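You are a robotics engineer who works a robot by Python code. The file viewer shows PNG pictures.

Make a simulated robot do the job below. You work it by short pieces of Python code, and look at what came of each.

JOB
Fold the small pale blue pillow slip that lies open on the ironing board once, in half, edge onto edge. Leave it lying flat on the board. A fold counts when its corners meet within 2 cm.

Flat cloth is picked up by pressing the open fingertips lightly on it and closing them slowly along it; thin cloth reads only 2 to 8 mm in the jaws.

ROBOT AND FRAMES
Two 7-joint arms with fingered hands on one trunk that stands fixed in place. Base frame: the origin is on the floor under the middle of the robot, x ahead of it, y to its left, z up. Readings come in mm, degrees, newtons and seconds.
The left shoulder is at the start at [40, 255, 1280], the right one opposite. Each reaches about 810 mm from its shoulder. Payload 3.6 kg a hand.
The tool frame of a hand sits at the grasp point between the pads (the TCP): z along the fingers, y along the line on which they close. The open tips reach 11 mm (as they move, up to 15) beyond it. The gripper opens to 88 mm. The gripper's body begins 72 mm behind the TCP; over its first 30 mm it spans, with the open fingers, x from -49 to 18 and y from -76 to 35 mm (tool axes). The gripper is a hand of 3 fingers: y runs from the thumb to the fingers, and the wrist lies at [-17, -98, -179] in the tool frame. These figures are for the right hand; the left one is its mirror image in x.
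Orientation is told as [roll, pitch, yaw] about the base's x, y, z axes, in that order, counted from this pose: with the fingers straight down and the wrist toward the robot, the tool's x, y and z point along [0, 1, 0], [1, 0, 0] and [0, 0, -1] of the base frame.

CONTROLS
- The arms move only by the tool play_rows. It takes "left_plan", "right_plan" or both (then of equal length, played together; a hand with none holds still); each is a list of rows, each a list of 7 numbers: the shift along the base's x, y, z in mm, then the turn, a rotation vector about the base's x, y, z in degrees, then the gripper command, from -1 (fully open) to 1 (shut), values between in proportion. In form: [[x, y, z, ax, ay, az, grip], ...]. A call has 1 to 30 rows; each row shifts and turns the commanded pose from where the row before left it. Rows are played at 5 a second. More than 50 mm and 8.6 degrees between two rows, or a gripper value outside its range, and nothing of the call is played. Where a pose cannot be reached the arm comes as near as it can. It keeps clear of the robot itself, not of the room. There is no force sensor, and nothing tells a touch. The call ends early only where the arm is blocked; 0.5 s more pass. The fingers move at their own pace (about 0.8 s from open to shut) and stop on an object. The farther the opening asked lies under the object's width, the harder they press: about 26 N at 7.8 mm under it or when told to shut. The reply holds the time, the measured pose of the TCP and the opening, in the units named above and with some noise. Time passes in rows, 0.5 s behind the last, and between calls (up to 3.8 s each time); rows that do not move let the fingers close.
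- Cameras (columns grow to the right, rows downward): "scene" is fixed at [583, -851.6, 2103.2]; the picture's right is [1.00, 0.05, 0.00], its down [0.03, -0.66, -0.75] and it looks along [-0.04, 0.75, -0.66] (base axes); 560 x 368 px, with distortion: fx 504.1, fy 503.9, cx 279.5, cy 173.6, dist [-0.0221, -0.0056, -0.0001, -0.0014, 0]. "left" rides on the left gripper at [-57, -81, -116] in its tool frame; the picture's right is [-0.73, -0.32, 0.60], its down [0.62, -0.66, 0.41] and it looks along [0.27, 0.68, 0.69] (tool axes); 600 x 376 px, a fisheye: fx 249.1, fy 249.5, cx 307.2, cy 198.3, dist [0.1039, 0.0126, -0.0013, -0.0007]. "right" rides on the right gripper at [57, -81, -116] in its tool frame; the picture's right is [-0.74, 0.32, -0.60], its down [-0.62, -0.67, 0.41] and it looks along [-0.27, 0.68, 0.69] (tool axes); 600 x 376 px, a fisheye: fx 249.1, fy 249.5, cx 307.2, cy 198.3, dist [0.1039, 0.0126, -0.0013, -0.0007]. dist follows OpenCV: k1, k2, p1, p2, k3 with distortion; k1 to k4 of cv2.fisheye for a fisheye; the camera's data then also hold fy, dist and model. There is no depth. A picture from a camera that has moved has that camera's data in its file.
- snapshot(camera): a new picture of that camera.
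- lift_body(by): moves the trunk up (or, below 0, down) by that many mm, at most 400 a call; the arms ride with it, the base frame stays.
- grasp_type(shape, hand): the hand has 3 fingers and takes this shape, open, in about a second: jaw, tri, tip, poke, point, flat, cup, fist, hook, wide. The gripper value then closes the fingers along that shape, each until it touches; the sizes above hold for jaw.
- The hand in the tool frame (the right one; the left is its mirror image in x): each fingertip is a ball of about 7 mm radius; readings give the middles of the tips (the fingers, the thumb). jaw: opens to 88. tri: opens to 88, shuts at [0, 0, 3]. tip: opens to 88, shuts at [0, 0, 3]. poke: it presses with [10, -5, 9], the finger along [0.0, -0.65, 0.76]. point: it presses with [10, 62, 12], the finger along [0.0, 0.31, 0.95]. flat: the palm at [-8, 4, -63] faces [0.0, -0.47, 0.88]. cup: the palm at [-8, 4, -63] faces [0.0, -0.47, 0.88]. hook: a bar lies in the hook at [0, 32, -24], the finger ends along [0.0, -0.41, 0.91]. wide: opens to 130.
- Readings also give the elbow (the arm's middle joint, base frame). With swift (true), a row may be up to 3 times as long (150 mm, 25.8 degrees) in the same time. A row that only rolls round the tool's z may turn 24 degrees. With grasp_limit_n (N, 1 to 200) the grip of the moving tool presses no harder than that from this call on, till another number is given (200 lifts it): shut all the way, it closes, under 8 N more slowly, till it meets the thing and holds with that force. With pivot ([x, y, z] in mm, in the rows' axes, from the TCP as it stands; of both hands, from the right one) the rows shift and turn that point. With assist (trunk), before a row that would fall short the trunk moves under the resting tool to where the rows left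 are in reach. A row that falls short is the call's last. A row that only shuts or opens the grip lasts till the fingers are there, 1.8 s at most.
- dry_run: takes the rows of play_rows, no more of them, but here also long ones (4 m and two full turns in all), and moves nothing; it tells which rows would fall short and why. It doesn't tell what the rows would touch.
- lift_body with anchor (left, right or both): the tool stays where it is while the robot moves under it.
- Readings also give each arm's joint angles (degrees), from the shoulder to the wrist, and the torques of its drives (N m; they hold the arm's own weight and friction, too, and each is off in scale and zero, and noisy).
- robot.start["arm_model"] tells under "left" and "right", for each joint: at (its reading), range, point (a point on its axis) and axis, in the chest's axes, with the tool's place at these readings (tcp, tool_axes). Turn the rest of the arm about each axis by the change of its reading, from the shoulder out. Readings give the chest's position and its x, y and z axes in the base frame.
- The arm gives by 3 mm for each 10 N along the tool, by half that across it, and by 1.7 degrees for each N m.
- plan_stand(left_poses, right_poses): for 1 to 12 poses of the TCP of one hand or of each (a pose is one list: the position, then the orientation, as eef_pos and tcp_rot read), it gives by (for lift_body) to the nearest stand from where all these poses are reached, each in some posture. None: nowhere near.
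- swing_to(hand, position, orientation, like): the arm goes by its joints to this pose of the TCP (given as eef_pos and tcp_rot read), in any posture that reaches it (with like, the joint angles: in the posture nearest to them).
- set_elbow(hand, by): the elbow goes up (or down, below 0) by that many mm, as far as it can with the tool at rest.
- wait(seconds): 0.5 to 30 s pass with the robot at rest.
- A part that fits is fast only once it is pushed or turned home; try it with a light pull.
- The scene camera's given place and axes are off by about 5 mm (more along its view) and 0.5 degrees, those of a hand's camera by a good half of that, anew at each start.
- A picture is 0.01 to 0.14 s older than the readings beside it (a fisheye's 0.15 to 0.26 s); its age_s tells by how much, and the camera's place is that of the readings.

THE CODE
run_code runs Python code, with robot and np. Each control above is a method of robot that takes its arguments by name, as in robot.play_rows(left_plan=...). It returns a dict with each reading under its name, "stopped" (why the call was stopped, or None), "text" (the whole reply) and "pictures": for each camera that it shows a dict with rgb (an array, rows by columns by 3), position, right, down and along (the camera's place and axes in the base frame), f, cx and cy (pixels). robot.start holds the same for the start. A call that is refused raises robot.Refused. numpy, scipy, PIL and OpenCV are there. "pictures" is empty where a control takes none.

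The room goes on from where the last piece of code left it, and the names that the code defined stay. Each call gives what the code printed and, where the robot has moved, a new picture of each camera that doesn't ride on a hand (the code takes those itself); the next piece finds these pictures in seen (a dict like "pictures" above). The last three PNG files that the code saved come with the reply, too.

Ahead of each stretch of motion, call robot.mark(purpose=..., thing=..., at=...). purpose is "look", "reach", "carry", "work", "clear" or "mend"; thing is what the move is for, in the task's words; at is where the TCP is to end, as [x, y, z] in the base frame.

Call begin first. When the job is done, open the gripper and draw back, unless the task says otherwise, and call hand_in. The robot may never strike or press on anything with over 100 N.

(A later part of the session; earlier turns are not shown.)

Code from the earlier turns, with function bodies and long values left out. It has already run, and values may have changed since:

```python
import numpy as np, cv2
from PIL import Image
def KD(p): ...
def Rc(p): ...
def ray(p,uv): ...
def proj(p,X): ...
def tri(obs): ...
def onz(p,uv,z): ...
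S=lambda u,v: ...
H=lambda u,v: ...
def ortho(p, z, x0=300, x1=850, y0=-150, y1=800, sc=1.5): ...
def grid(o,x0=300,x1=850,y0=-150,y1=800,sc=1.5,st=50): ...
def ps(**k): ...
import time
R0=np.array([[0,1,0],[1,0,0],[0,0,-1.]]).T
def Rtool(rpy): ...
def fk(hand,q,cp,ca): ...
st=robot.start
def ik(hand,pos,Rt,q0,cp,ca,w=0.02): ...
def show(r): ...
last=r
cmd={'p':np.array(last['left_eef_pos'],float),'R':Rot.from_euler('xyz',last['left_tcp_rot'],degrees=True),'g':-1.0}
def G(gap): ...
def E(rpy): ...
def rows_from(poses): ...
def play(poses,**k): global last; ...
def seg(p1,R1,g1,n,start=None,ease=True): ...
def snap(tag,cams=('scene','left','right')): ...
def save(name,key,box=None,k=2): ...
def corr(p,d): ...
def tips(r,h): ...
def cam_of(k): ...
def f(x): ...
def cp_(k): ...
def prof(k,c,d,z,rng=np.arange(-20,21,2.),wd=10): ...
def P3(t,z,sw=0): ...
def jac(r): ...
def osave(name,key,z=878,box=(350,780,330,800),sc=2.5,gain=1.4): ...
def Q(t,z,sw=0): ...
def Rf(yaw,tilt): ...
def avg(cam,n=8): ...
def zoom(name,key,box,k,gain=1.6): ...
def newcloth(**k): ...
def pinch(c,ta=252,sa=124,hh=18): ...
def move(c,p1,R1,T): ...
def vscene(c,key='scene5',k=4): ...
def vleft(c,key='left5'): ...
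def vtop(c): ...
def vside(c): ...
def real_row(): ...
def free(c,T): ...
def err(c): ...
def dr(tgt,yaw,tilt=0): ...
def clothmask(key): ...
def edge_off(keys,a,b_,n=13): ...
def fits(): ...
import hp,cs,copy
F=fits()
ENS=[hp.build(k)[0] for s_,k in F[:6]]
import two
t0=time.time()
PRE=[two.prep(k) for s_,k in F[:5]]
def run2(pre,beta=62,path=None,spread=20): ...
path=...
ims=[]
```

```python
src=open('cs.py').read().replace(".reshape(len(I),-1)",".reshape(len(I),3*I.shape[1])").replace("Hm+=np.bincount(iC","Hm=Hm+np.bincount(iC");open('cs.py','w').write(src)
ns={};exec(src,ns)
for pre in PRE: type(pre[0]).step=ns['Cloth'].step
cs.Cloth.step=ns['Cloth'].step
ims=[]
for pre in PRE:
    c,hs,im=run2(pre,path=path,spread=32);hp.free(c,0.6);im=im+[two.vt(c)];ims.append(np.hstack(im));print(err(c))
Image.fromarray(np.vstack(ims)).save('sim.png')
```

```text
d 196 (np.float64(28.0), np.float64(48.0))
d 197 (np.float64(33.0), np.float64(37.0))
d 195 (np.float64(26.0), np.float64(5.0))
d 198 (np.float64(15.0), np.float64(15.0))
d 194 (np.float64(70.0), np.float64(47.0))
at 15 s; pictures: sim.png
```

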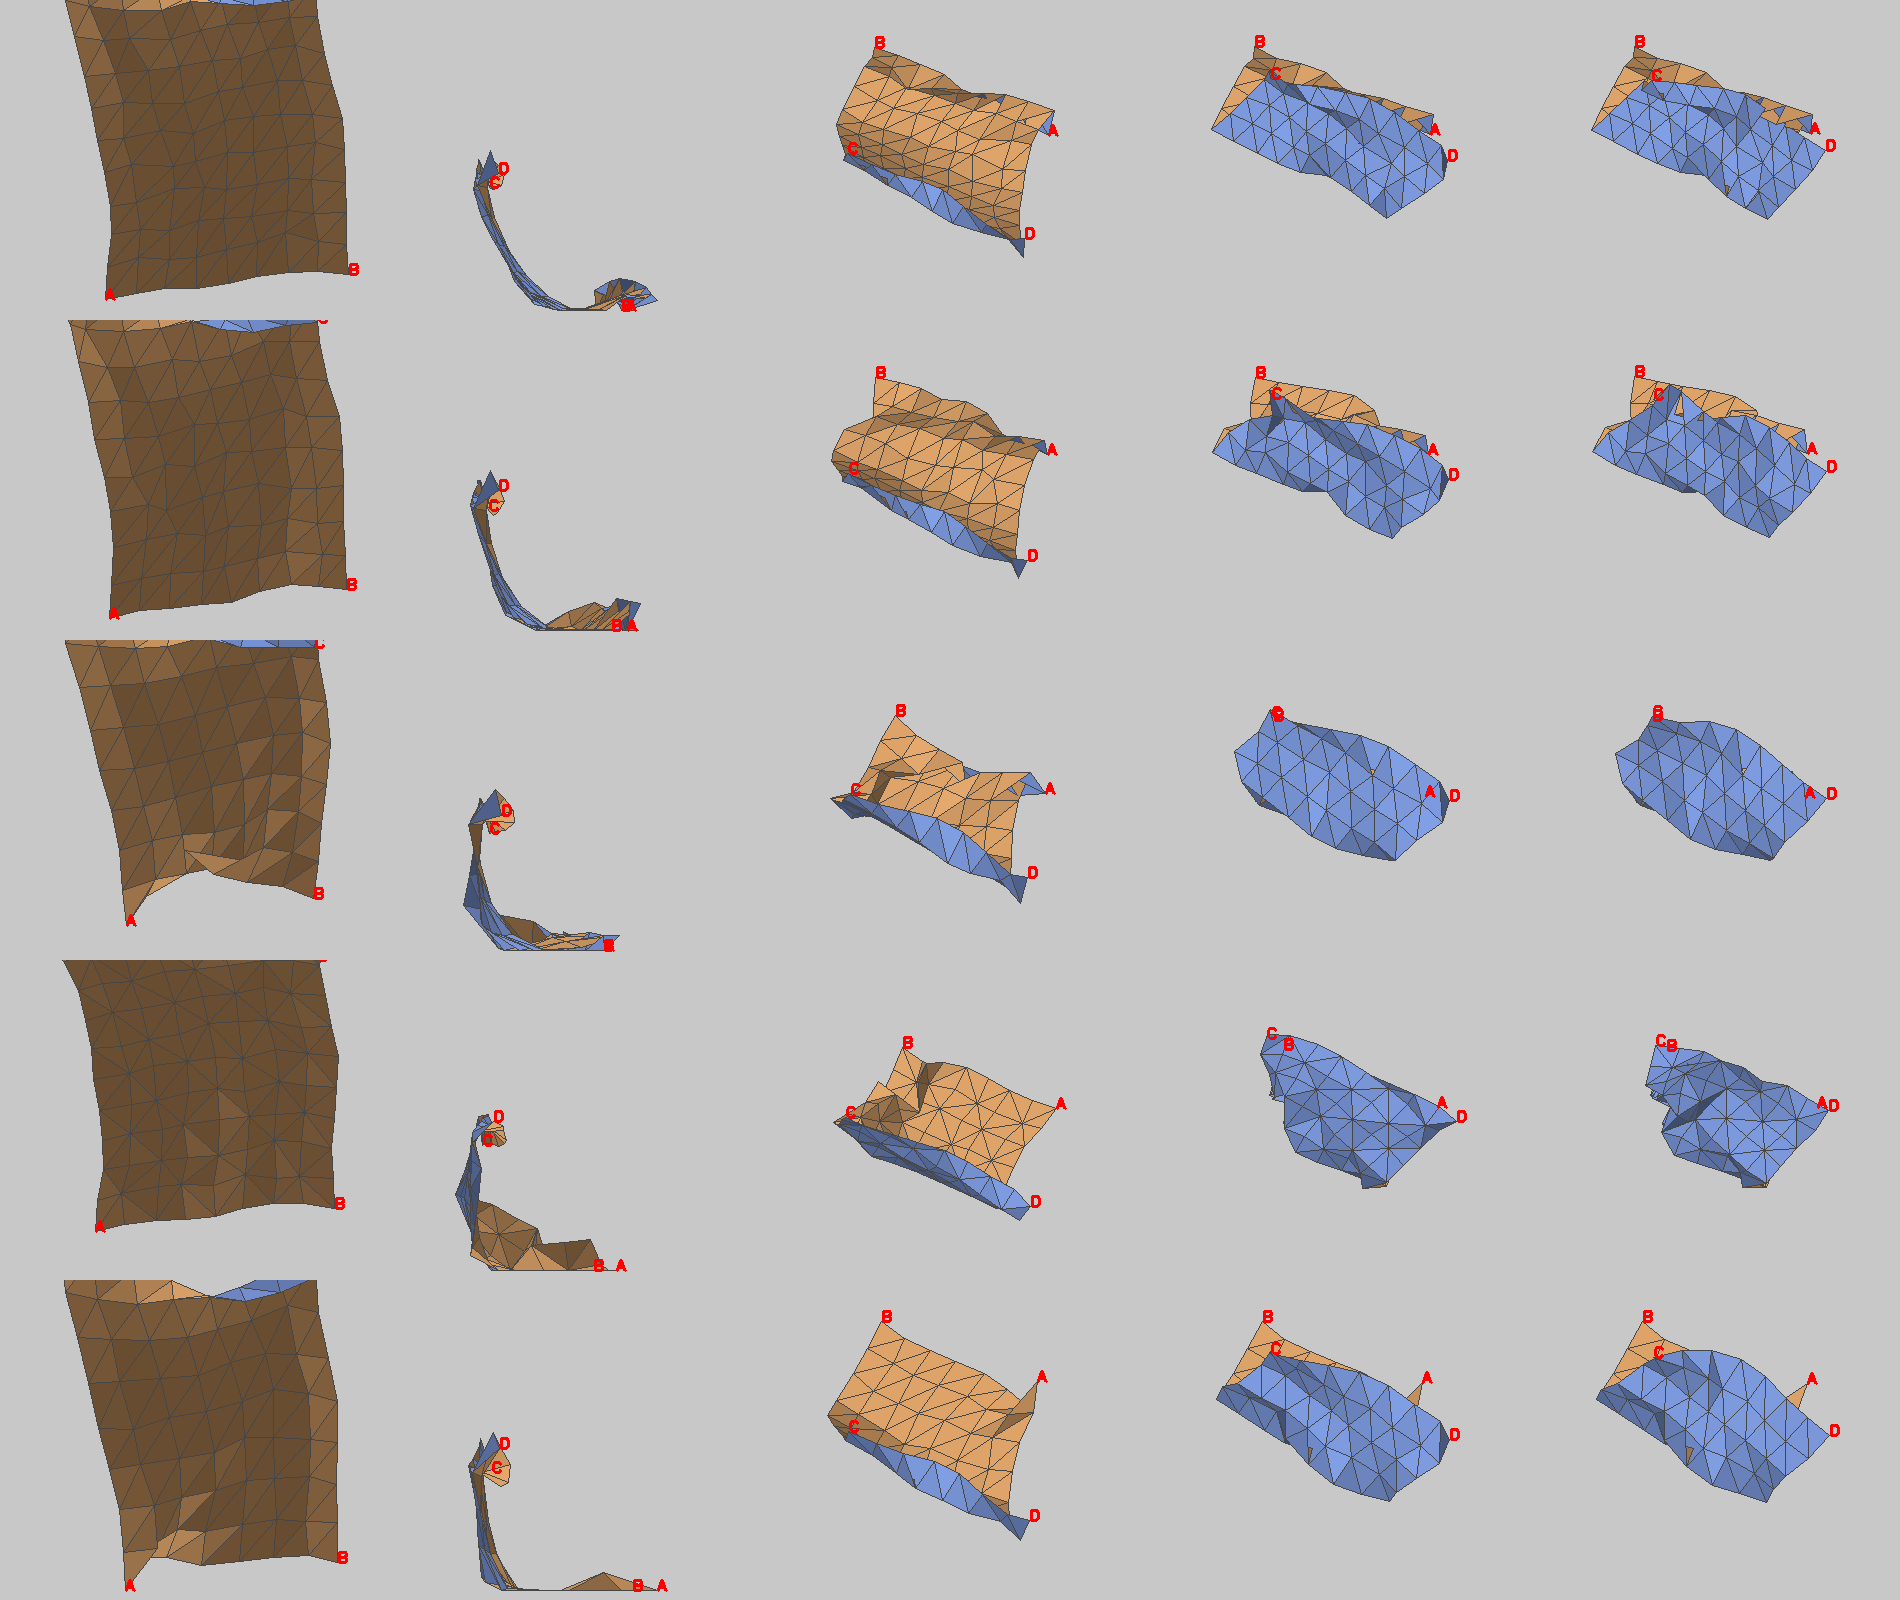

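```python
osave('o1.png','right',z=880,box=(340,780,-60,420),sc=2,gain=1.2);osave('o2.png','scene',z=878,box=(340,780,-60,420),sc=2,gain=1.3)
def run2(pre,beta=62,path=None,spread=20,dzR=18,rollR=30):
    c,hs,im=copy.deepcopy(pre);Rs=[h.R for h in hs];Rz=E([0,0,beta-45]);n=np.r_[two.dirv(beta+90),0];e=np.r_[two.dirv(beta),0]
    d=np.linalg.norm(hs[0].p-hs[1].p);off=[-e*(d+spread)/2-n*8,e*(d+spread)/2]
    mE=np.r_[np.array([520,160])+123*two.dirv(beta),0];im=[]
    for i,(t,z,T,a,v) in enumerate(path):
        two.mv(c,hs,[(mE+n*t+[0,0,z+dzR*a]+off[0],Rz*Rs[0]*E([-rollR*a,0,0])),(mE+n*t+[0,0,z]+off[1],Rz*Rs[1])],T)
        for ch in v: im.append({'t':lambda:two.vt(c),'s':lambda:two.vs(c,beta),'f':lambda:two.vf(c,beta)}[ch]())
    return c,hs,im
path=[(110,1080,1.0,1,''),(-25,1190,1.0,1,''),(-25,1185,0.5,1,'f'),(10,1165,0.5,1,''),(70,1140,0.6,1,''),(150,1090,0.8,1,''),(215,1000,1.0,1,'st'),(150,1005,0.6,1,''),(85,985,0.7,.5,''),(30,900,0.9,0,'t')]
ims=[]
for pre in PRE:
    c,hs,im=run2(pre,path=path,spread=25);hp.free(c,0.6);im=im+[two.vt(c)];ims.append(np.hstack(im));print(err(c))
Image.fromarray(np.vstack(ims)).save('sim.png')
```

```text
(np.float64(26.0), np.float64(31.0))
(np.float64(21.0), np.float64(24.0))
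(np.float64(78.0), np.float64(52.0))
(np.float64(43.0), np.float64(44.0))
(np.float64(43.0), np.float64(26.0))
at 15 s; pictures: o1.png, o2.png, sim.png
```

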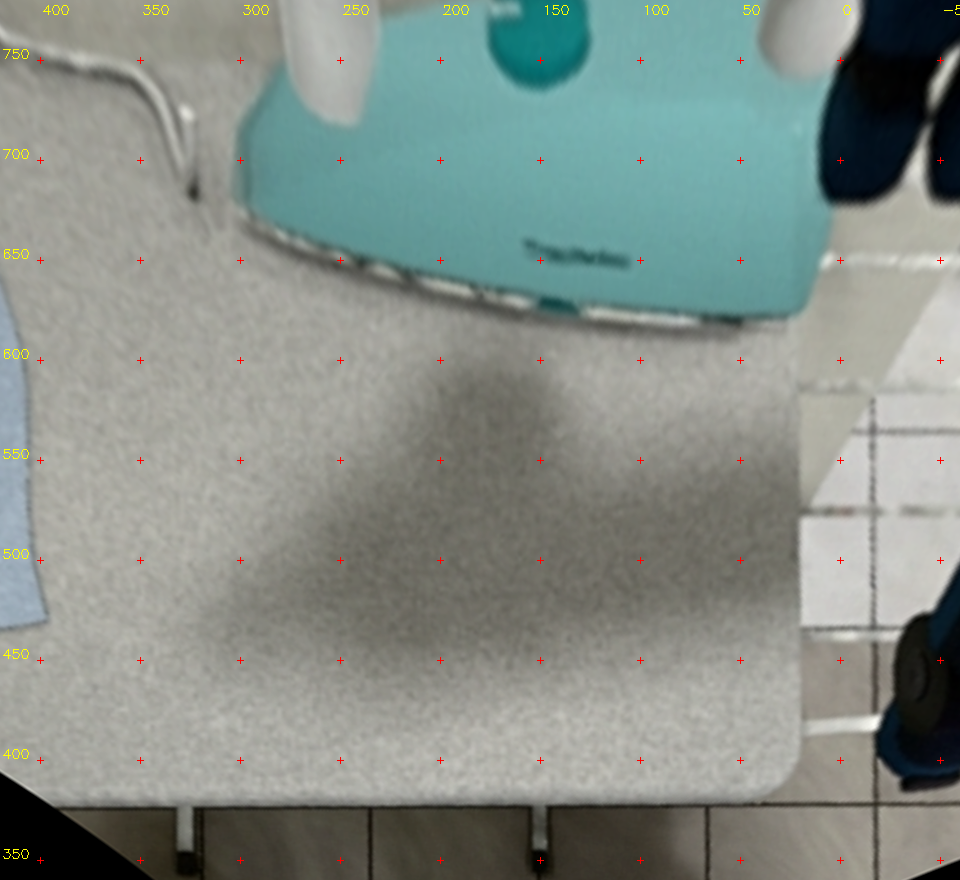

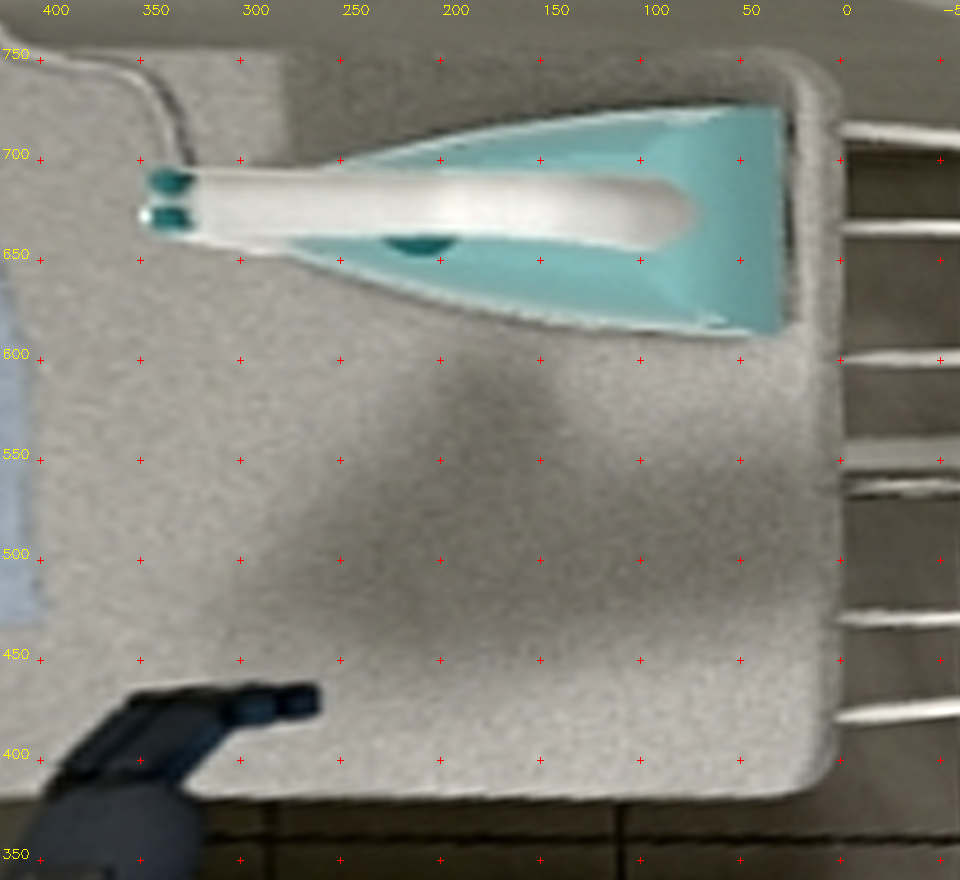

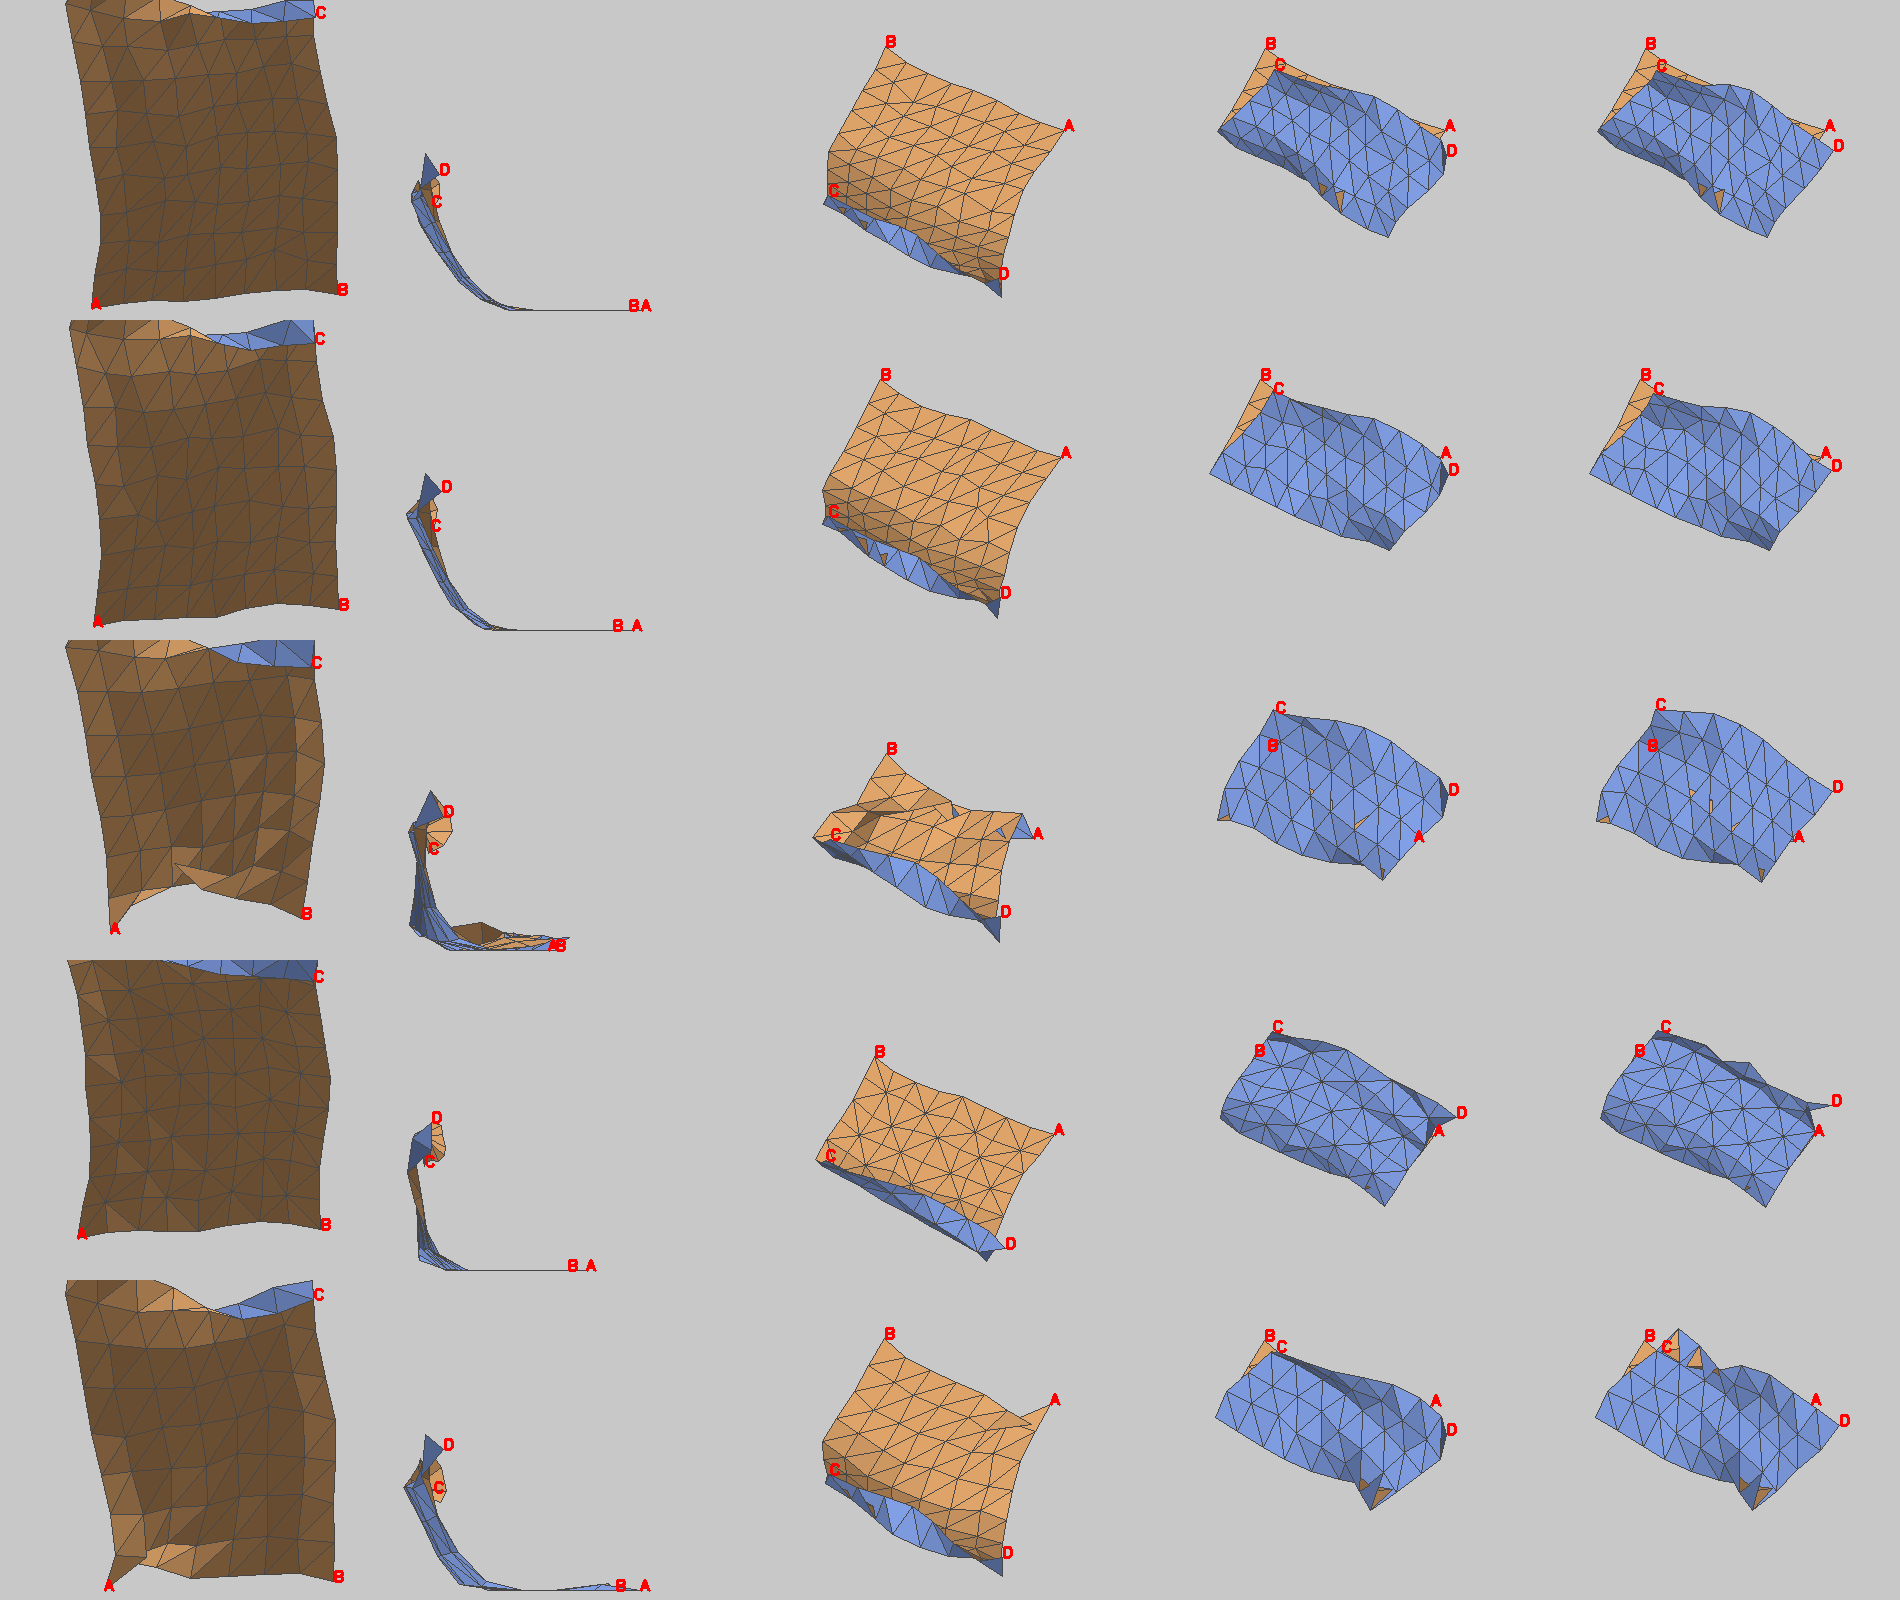

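```python
robot.mark(purpose='mend',thing='pillow slip',at=list(Q(222,897,-15)))
P=seg(Q(208,935,-14),Rf(100,-4),1,3,ease=False)
P+=seg(Q(222,897,-15),Rf(100,0),1,4,start=P[-1],ease=False)
P+=seg(Q(228,897,-15),Rf(100,0),G(75),4,start=P[-1],ease=False)
P+=seg(Q(220,950,-22),Rf(88,0),G(80),3,start=P[-1],ease=False)
print(robot.dry_run(left_plan=rows_from(P))['text'])
r=play(P);show(r)
snap('6');save('left.png','left6');osave('o1.png','scene6')
```

```text
every row is in reach
left fingertips at the last pose, as now bent (base frame): [[544.0, 676.0, 949.0], [524.0, 677.0, 949.0], [535.0, 663.0, 951.0]]
t 18.0
stopped None
left_eef_pos [534.3, 665.9, 951.2]
left_tcp_rot [0.1, -0.2, 88.0]
left_finger_gap 79.9
left_fingertips [[-9.8, 46.9, 4.0], [10.2, 46.4, 4.3], [0.6, -48.2, 2.4]]
left_joint angles [54.7, 45.8, -11.4, 59.2, 4.8, -94.6, 65.4]
left_joint torques [12.36, 6.86, 2.27, 3.47, -0.46, 0.25, 0.01]
left_elbow [246.9, 475.2, 1066.9]
at 18 s; pictures: scene, left.png, o1.png
```

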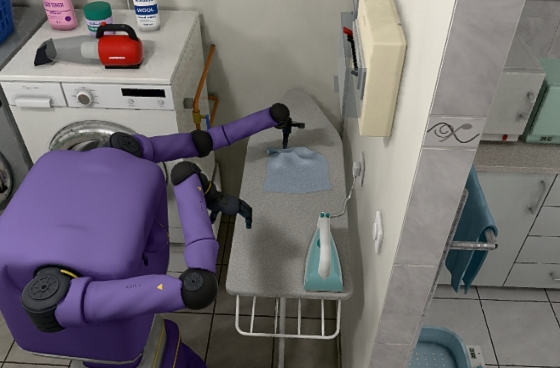

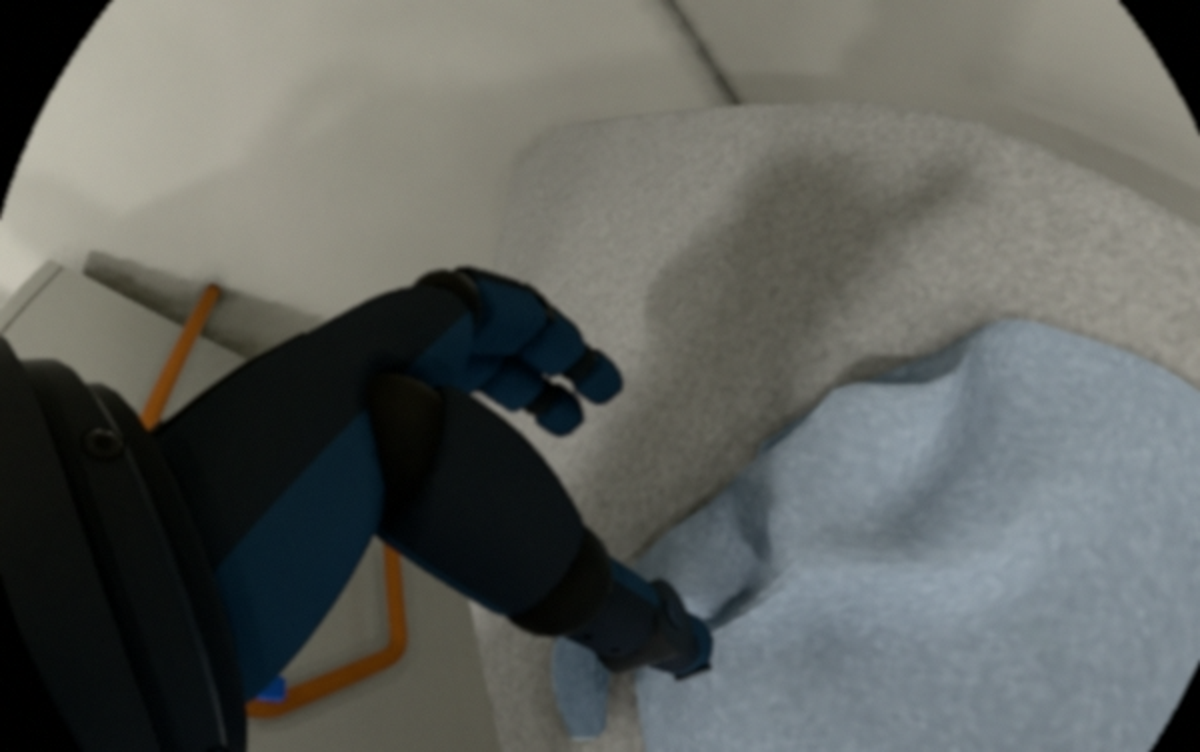

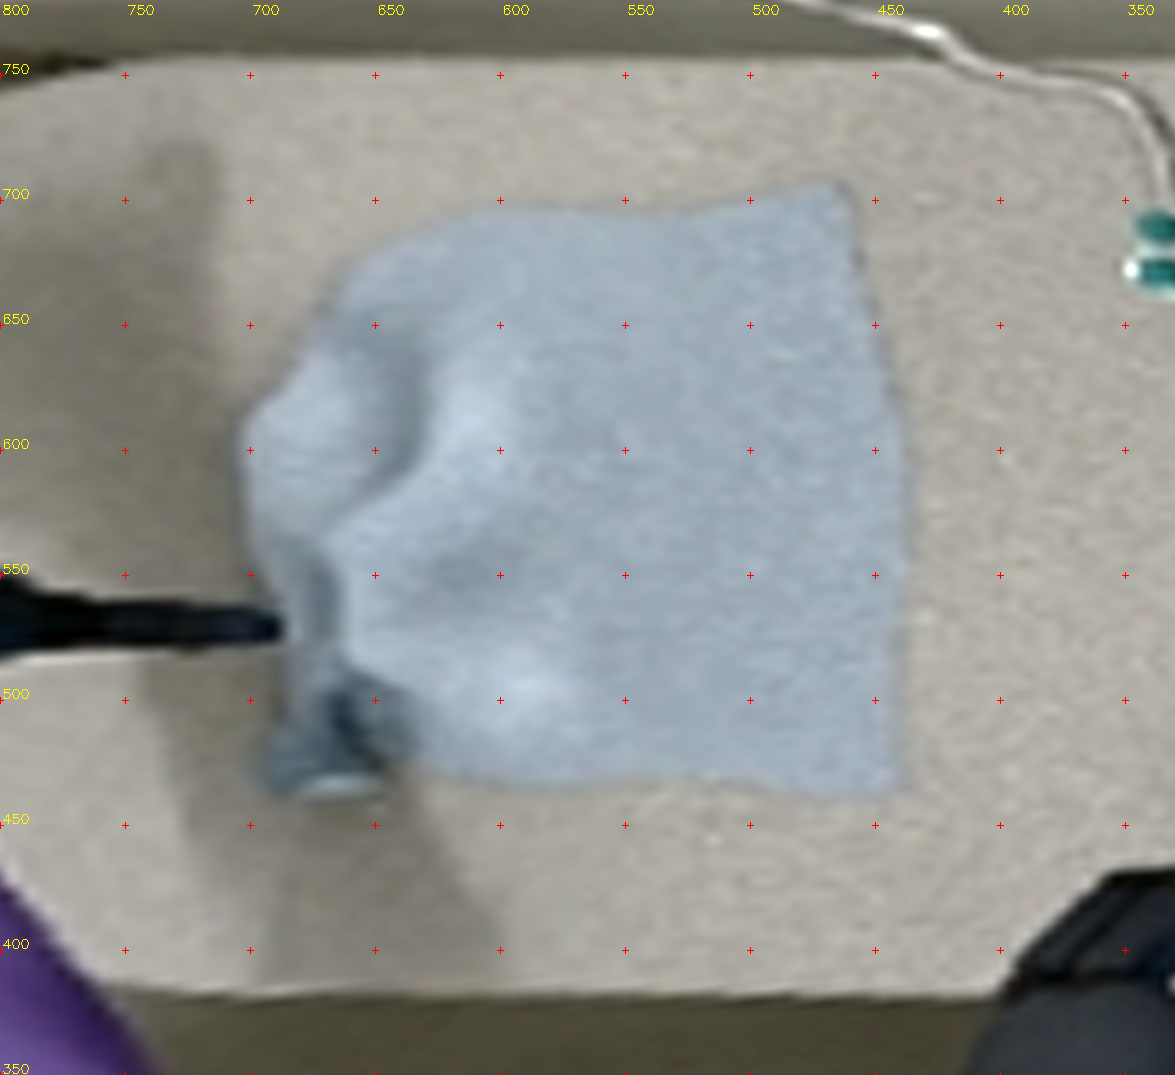

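```python
rp=np.array(last['right_eef_pos'])
def Rf3(yaw,tilt=0,roll=0): return E([0,0,yaw])*E([0,tilt,0])*E([roll,0,0])
print((Rf3(90,0,-30).as_matrix()@R0)@[-17,-98,-179],(Rf3(90,0,30).as_matrix()@R0)@[-17,-98,-179])
def dr(tgt,yaw,tilt=0,roll=0):
    rv=np.degrees(Rf3(yaw,tilt,roll).as_rotvec())
    t=robot.dry_run(right_plan=[list(np.array(tgt)-rp)+list(rv)+[0]])['text'].split('\n')[0]
    return t[:260]
for a in [([465,238,890],90),([465,260,890],90),([450,260,890],85),([511,184,895],105),([530,170,895],105),([520,150,895],110),([545,120,895],110),([535,165,1190],105,0,-30),([535,165,1190],105,0,30),([535,165,1190],105,-20,-30),([350,270,1015],105,0,-30),([350,270,1015],105,-15,0)]:
    print(a,dr(*a))
```

```text
[-74.77756814 -98.         163.51854728] [104.22243186 -98.         146.51854728]
([465, 238, 890], 90) right hand would fall short: row 1 (row 1: joint 2 at its end (1 is at the shoulder); short by 4.0 mm and 1.0 degrees; the last pose is in reach with the trunk moved by -100.0 mm; with assist the robot looks for a place from which the rows are in reach)
([465, 260, 890], 90) right hand would fall short: row 1 (row 1: joint 2 at its end (1 is at the shoulder); short by 22.0 mm and 6.0 degrees; the last pose is in reach with the trunk moved by -150.0 mm; with assist the robot looks for a place from which the rows are in reach)
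([450, 260, 890], 85) right hand would fall short: row 1 (row 1: joint 2 at its end (1 is at the shoulder); short by 10.0 mm and 3.0 degrees; the last pose is in reach with the trunk moved by -100.0 mm; with assist the robot looks for a place from which the rows are in reach)
([511, 184, 895], 105) right hand would fall short: row 1 (row 1: joint 2 at its end (1 is at the shoulder); short by 10.0 mm and 4.0 degrees; the last pose is in reach with the trunk moved by -50.0 mm; with assist the robot looks for a place from which the rows are in reach)
([530, 170, 895], 105) right hand would fall short: row 1 (row 1: joint 2 at its end (1 is at the shoulder); short by 15.0 mm and 5.0 degrees; the last pose is in reach with the trunk moved by -50.0 mm; with assist the robot looks for a place from which the rows are in reach)
([520, 150, 895], 110) right hand would fall short: row 1 (row 1: joint 2 at its end (1 is at the shoulder); short by 6.0 mm and 3.0 degrees; the last pose is in reach with the trunk moved by -150.0 mm; with assist the robot looks for a place from which the rows are in reach)
([545, 120, 895], 110) right hand would fall short: row 1 (row 1: the arm is stretched; short by 11.0 mm and 4.0 degrees; the last pose is in reach with the trunk moved by -50.0 mm; with assist the robot looks for a place from which the rows are in reach)
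([535, 165, 1190], 105, 0, -30) every row is in reach
([535, 165, 1190], 105, 0, 30) right hand would fall short: row 1 (row 1: joint 2 at its end (1 is at the shoulder); short by 48.0 mm and 29.0 degrees; no clear posture reaches the last pose from here; with assist the robot looks for a place from which the rows are in reach)
([535, 165, 1190], 105, -20, -30) every row is in reach
([350, 270, 1015], 105, 0, -30) every row is in reach
([350, 270, 1015], 105, -15, 0) every row is in reach
at 18 s; pictures: scene
```

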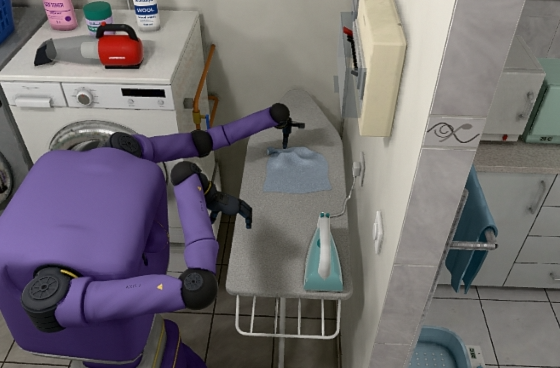

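```python
def chest(d):  # d: total lowering; extrapolated from two readings
    a=np.radians(3.1+3.12*d/90);return np.array([23.2+21*d/90,0.5,1280-d]),[[np.cos(a),0,-np.sin(a)],[0,1,0],[np.sin(a),0,np.cos(a)]]
def dv(a): return np.array([np.cos(np.radians(a)),np.sin(np.radians(a))])
RP=[([465,238,890],Rf3(90)),([535,165,1190],Rf3(105,-10,-30)),([350,270,1015],Rf3(105,-10,-30)),([511,184,895],Rf3(105)),([530,165,895],Rf3(105))]
LP=[([489,509,890],Rf3(-83)),([440,279,890],Rf3(-45)),([600,390,890],Rf3(-45)),([645,345,1170],Rf3(-30,-30)),([450,470,1000],Rf3(-30,-20)),([610,365,895],Rf3(-30))]
for d in [160,200,240]:
    cp,ca=chest(d);print('lowered',d)
    for h,PP in [('right',RP),('left',LP)]:
        q=np.array(last[h+'_joint angles']) if h=='right' else np.array(st['left_joint angles'])
        for p,R in PP:
            q,e=ik(h,np.array(p),R.as_matrix()@R0,q,cp,ca);print(' ',h,p,q.round(),round(e,1),fk(h,q,cp,ca)[2][3].round())
```

```text
lowered 160
  right [465, 238, 890] [ 80. -22. -70.  50.  74. -65. -25.] 0.0 [ 345. -114. 1040.]
  right [535, 165, 1190] [105.  -9. -51.  61.  83. -72. -44.] 0.0 [ 378. -183. 1170.]
  right [350, 270, 1015] [ 82. -18. -71.  94.  48. -67.  -7.] 0.0 [ 356. -132. 1045.]
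  right [511, 184, 895] [ 85. -22. -64.  34.  87. -74. -57.] 0.1 [ 352. -115. 1063.]
  right [530, 165, 895] [ 86. -22. -63.  28.  88. -75. -62.] 0.0 [ 354. -116. 1070.]
  left [489, 509, 890] [  53.   50.   -4.   60.   79. -114.  -89.] 0.0 [240. 490. 994.]
  left [440, 279, 890] [  26.   22.   10.  126.   53. -111.  -22.] 0.0 [191. 373. 852.]
  left [600, 390, 890] [ 53.  28.   5.  73.  50. -98. -48.] 0.0 [291. 401. 943.]
  left [645, 345, 1170] [ 77.  22.  10.  82.  48. -96. -24.] 0.0 [ 355.  375. 1038.]
  left [450, 470, 1000] [  37.   30.   43.  109.   65. -114.  -33.] 0.0 [219. 428. 901.]
  left [610, 365, 895] [ 51.  20.   9.  82.  36. -98. -34.] 0.0 [295. 365. 923.]
lowered 200
  right [465, 238, 890] [ 83. -22. -65.  55.  72. -70. -21.] 0.0 [ 358. -115. 1010.]
  right [535, 165, 1190] [111. -12. -46.  56.  82. -76. -45.] 0.0 [ 378. -170. 1154.]
  right [350, 270, 1015] [ 88. -20. -67.  94.  51. -70.  -6.] 0.0 [ 367. -123. 1031.]
  right [511, 184, 895] [ 85. -22. -52.  41.  76. -81. -51.] 0.0 [ 362. -118. 1020.]
  right [530, 165, 895] [ 86. -21. -51.  38.  77. -82. -55.] 0.0 [ 366. -124. 1026.]
  left [489, 509, 890] [-64. 110.  63.  64. 137. -85. -96.] 0.0 [ 215.  538. 1102.]
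  left [440, 279, 890] [-62. 101.  69. 128.  88. -48.   4.] 0.0 [ 170.  555. 1094.]
  left [600, 390, 890] [-65. 119.  65.  77. 124. -50. -41.] 0.0 [ 259.  513. 1112.]
  left [645, 345, 1170] [-43. 120.  73.  79. 120. -42. -16.] 0.0 [ 237.  509. 1180.]
  left [450, 470, 1000] [-48.  76.  75. 110. 112. -56. -27.] 0.0 [  50.  563. 1046.]
  left [610, 365, 895] [-65. 119.  67.  86. 104. -45. -10.] 0.0 [ 259.  512. 1114.]
lowered 240
  right [465, 238, 890] [ 88. -22. -63.  58.  73. -74. -18.] 0.0 [ 371. -115.  988.]
  right [535, 165, 1190] [119. -15. -43.  48.  83. -78. -46.] 0.0 [ 373. -158. 1146.]
  right [350, 270, 1015] [ 96. -22. -64.  92.  55. -72.  -4.] 0.0 [ 376. -117. 1024.]
  right [511, 184, 895] [ 89. -21. -52.  45.  77. -84. -46.] 0.0 [ 376. -122.  995.]
  right [530, 165, 895] [ 90. -20. -51.  43.  78. -85. -50.] 0.0 [ 380. -130. 1000.]
  left [489, 509, 890] [-55. 108.  62.  67. 136. -89. -92.] 0.0 [ 212.  542. 1075.]
  left [440, 279, 890] [-51.  99.  66. 130.  94. -53.   4.] 0.0 [ 170.  557. 1064.]
  left [600, 390, 890] [-65. 116.  75.  80. 117. -57. -36.] 0.0 [ 257.  520. 1071.]
  left [645, 345, 1170] [-45. 121.  84.  76. 115. -51. -12.] 0.0 [ 253.  504. 1140.]
  left [450, 470, 1000] [-48.  77.  84. 109. 113. -62. -24.] 0.0 [  62.  564. 1014.]
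  left [610, 365, 895] [-63. 117.  74.  88. 102. -52.  -8.] 0.0 [ 258.  518. 1077.]
at 18 s; pictures: none, as the robot has not moved
```

```python
Dn=np.array([463,436.]);b0=7.3
def CP(D,b,e,n,z): return np.r_[D+e*dv(b)+n*dv(b+90),z]
Rp=Rf3(-60,-1)
P=seg(CP(Dn,b0,50,95,935),Rf3(-52,-1),G(80),18,ease=False)
P+=seg(CP(Dn,b0,45,68,903),Rp,G(80),3,start=P[-1],ease=False)
P+=seg(CP(Dn,b0,45,68,886),Rp,G(80),4,start=P[-1],ease=False)
print(robot.dry_run(left_plan=rows_from(P))['text'])
q=np.array(last['left_joint angles']);cp=np.array(last['chest position']);ca=last['chest axes']
for p,R,g in P[::2]:
    q,e=ik('left',p,R.as_matrix()@R0,q,cp,ca);print(q.round(),round(e,1),fk('left',q,cp,ca)[2][3].round())
```

```text
every row is in reach
left fingertips at the last pose, as now bent (base frame): [[513.0, 463.0, 885.0], [530.0, 473.0, 885.0], [474.0, 550.0, 885.0]]
[ 51.  47. -10.  63.   9. -92.  60.] 0.0 [ 233.  480. 1055.]
[ 43.  51.  -7.  73.  18. -87.  50.] 0.0 [ 202.  494. 1045.]
[ 36.  54.  -3.  78.  28. -81.  39.] 0.0 [ 177.  506. 1042.]
[ 30.  57.   0.  81.  38. -75.  25.] 0.0 [ 158.  514. 1043.]
[ 27.  58.   3.  81.  49. -72.   9.] 0.0 [ 147.  519. 1044.]
[ 27.  58.   4.  79.  60. -71.  -9.] 0.0 [ 145.  520. 1045.]
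[ 29.  57.   4.  76.  69. -74. -28.] 0.0 [ 152.  518. 1046.]
[ 34.  56.   2.  71.  76. -80. -45.] 0.0 [ 166.  514. 1048.]
[ 40.  55.  -1.  65.  80. -88. -60.] 0.0 [ 185.  508. 1053.]
[ 42.  53.  -4.  62.  81. -92. -70.] 0.0 [ 196.  501. 1051.]
[ 41.  51.  -5.  62.  82. -93. -74.] 0.0 [ 199.  494. 1041.]
[ 41.  50.  -6.  61.  82. -92. -75.] 0.0 [ 198.  493. 1038.]
[ 40.  50.  -6.  60.  81. -91. -76.] 0.0 [ 198.  491. 1036.]
at 18 s; pictures: scene
```

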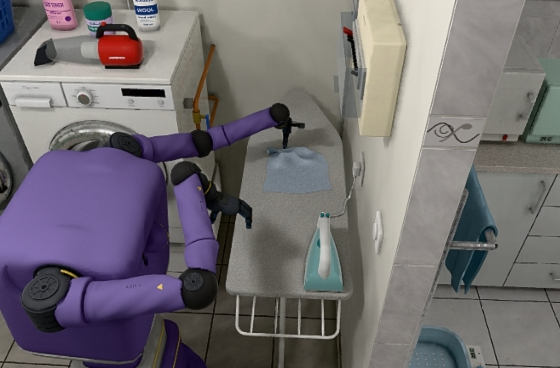

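```python
PE,PN=60,64
P=seg(CP(Dn,b0,PE,90,935),Rf3(-52,-1),G(80),18,ease=False)
P+=seg(CP(Dn,b0,PE,PN,903),Rp,G(80),3,start=P[-1],ease=False)
P+=seg(CP(Dn,b0,PE,PN,886),Rp,G(80),4,start=P[-1],ease=False)
robot.mark(purpose='reach',thing='pillow slip',at=list(P[-1][0]))
r=play(P);show(r);print(cmd['p'])
snap('7');save('left.png','left7');osave('o1.png','scene7')
```

```text
t 23.2
stopped None
left_eef_pos [513.7, 505.8, 890.6]
left_tcp_rot [0.1, -1.3, -60.0]
left_finger_gap 80.0
left_fingertips [[-9.8, 46.9, 4.0], [10.2, 46.4, 4.3], [0.2, -48.3, 2.5]]
left_joint angles [43.8, 50.3, -10.3, 58.2, 83.0, -89.6, -75.4]
left_joint torques [9.01, 7.36, 2.45, 1.92, 0.05, 0.05, 0.01]
left_elbow [209.0, 491.0, 1045.8]
[514.3815316  507.10512084 886.        ]
at 23 s; pictures: scene, left.png, o1.png
```

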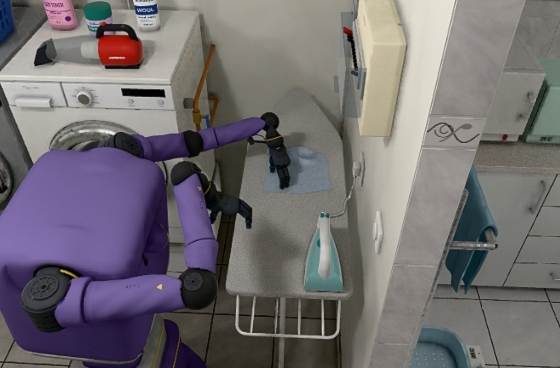

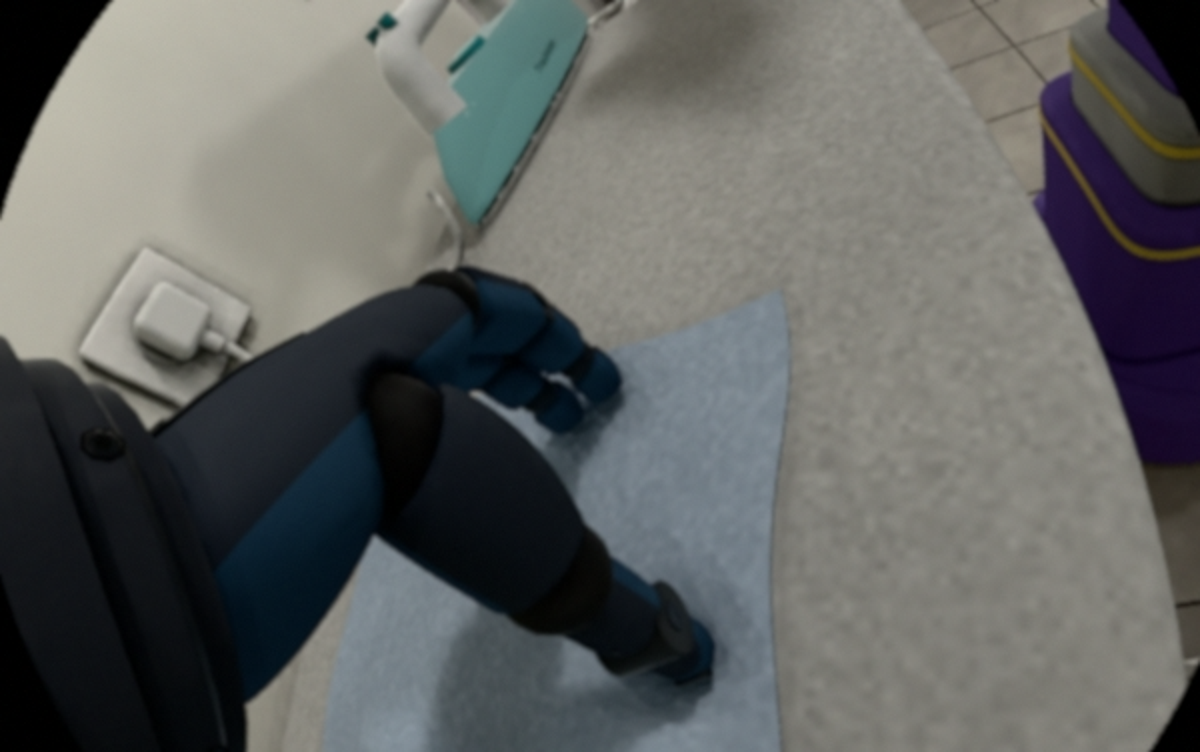

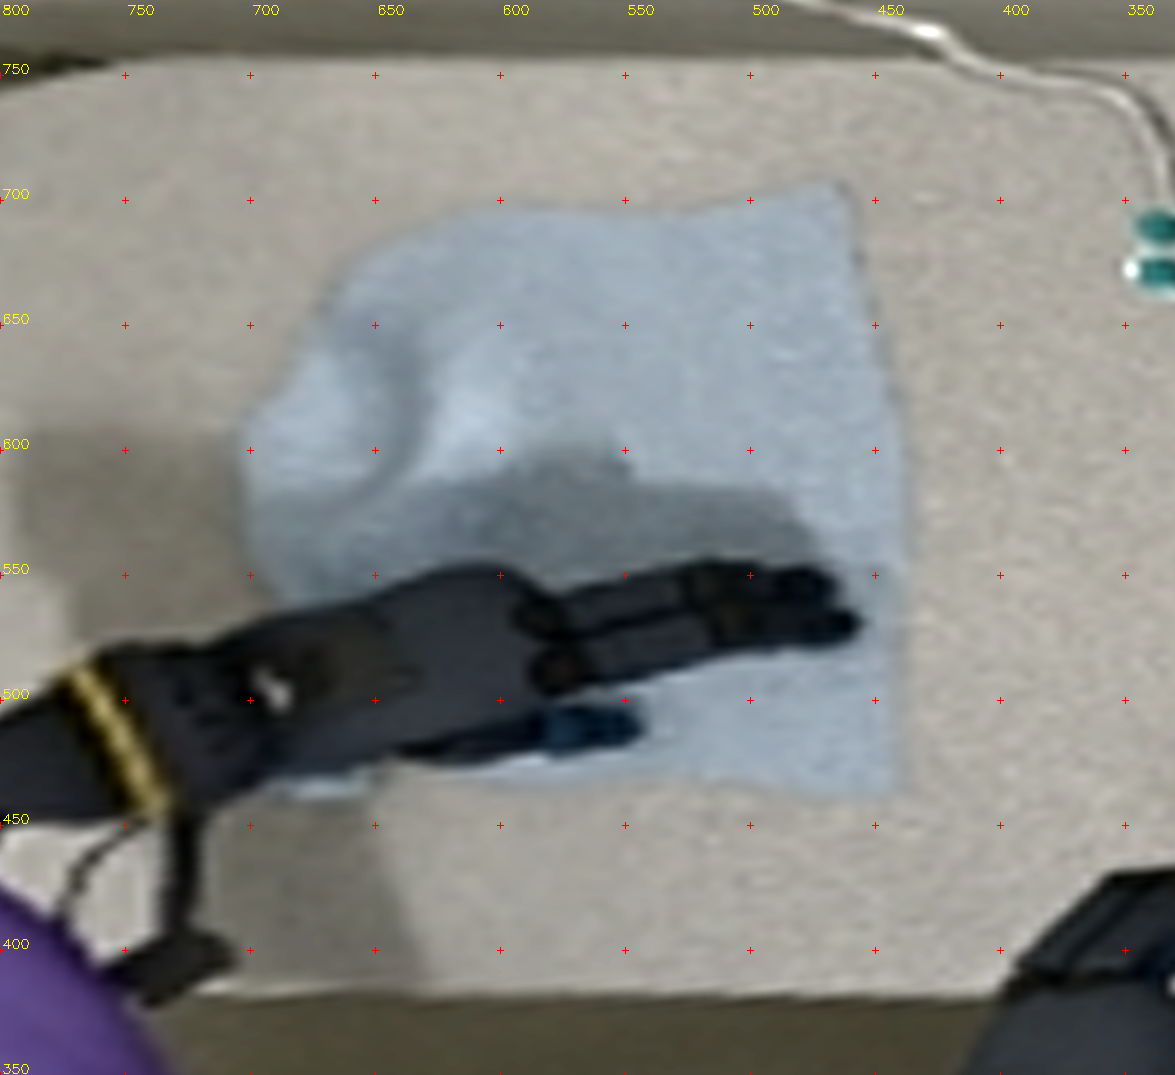

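```python
Df=np.array([462,215.]);bf=44
def dragpose(a):
    b=b0+(bf-b0)*a;return (CP(Dn+(Df-Dn)*a,b,PE,PN,886),Rf3(-60+b-b0,-1),G(80))
robot.mark(purpose='carry',thing='pillow slip',at=list(dragpose(1)[0]))
P=[dragpose(a) for a in [0.03,0.08,0.14,0.2,0.26,0.32]]
r=play(P);show(r);print(cmd['p'])
snap('8');save('left.png','left8');osave('o1.png','scene8',box=(340,780,150,720),sc=2)
```

```text
t 24.9
stopped None
left_eef_pos [499.8, 447.4, 890.1]
left_tcp_rot [0.7, -0.8, -48.6]
left_finger_gap 76.4
left_fingertips [[-10.0, 47.8, 2.7], [9.7, 47.3, 2.8], [0.3, -47.3, 1.8]]
left_joint angles [27.2, 52.5, -5.4, 84.3, 80.6, -77.9, -49.8]
left_joint torques [6.39, 7.36, 2.99, 2.06, 0.7, 0.01, 0.13]
left_elbow [158.1, 502.4, 1019.8]
[498.51327018 445.35481969 886.        ]
at 25 s; pictures: scene, left.png, o1.png
```

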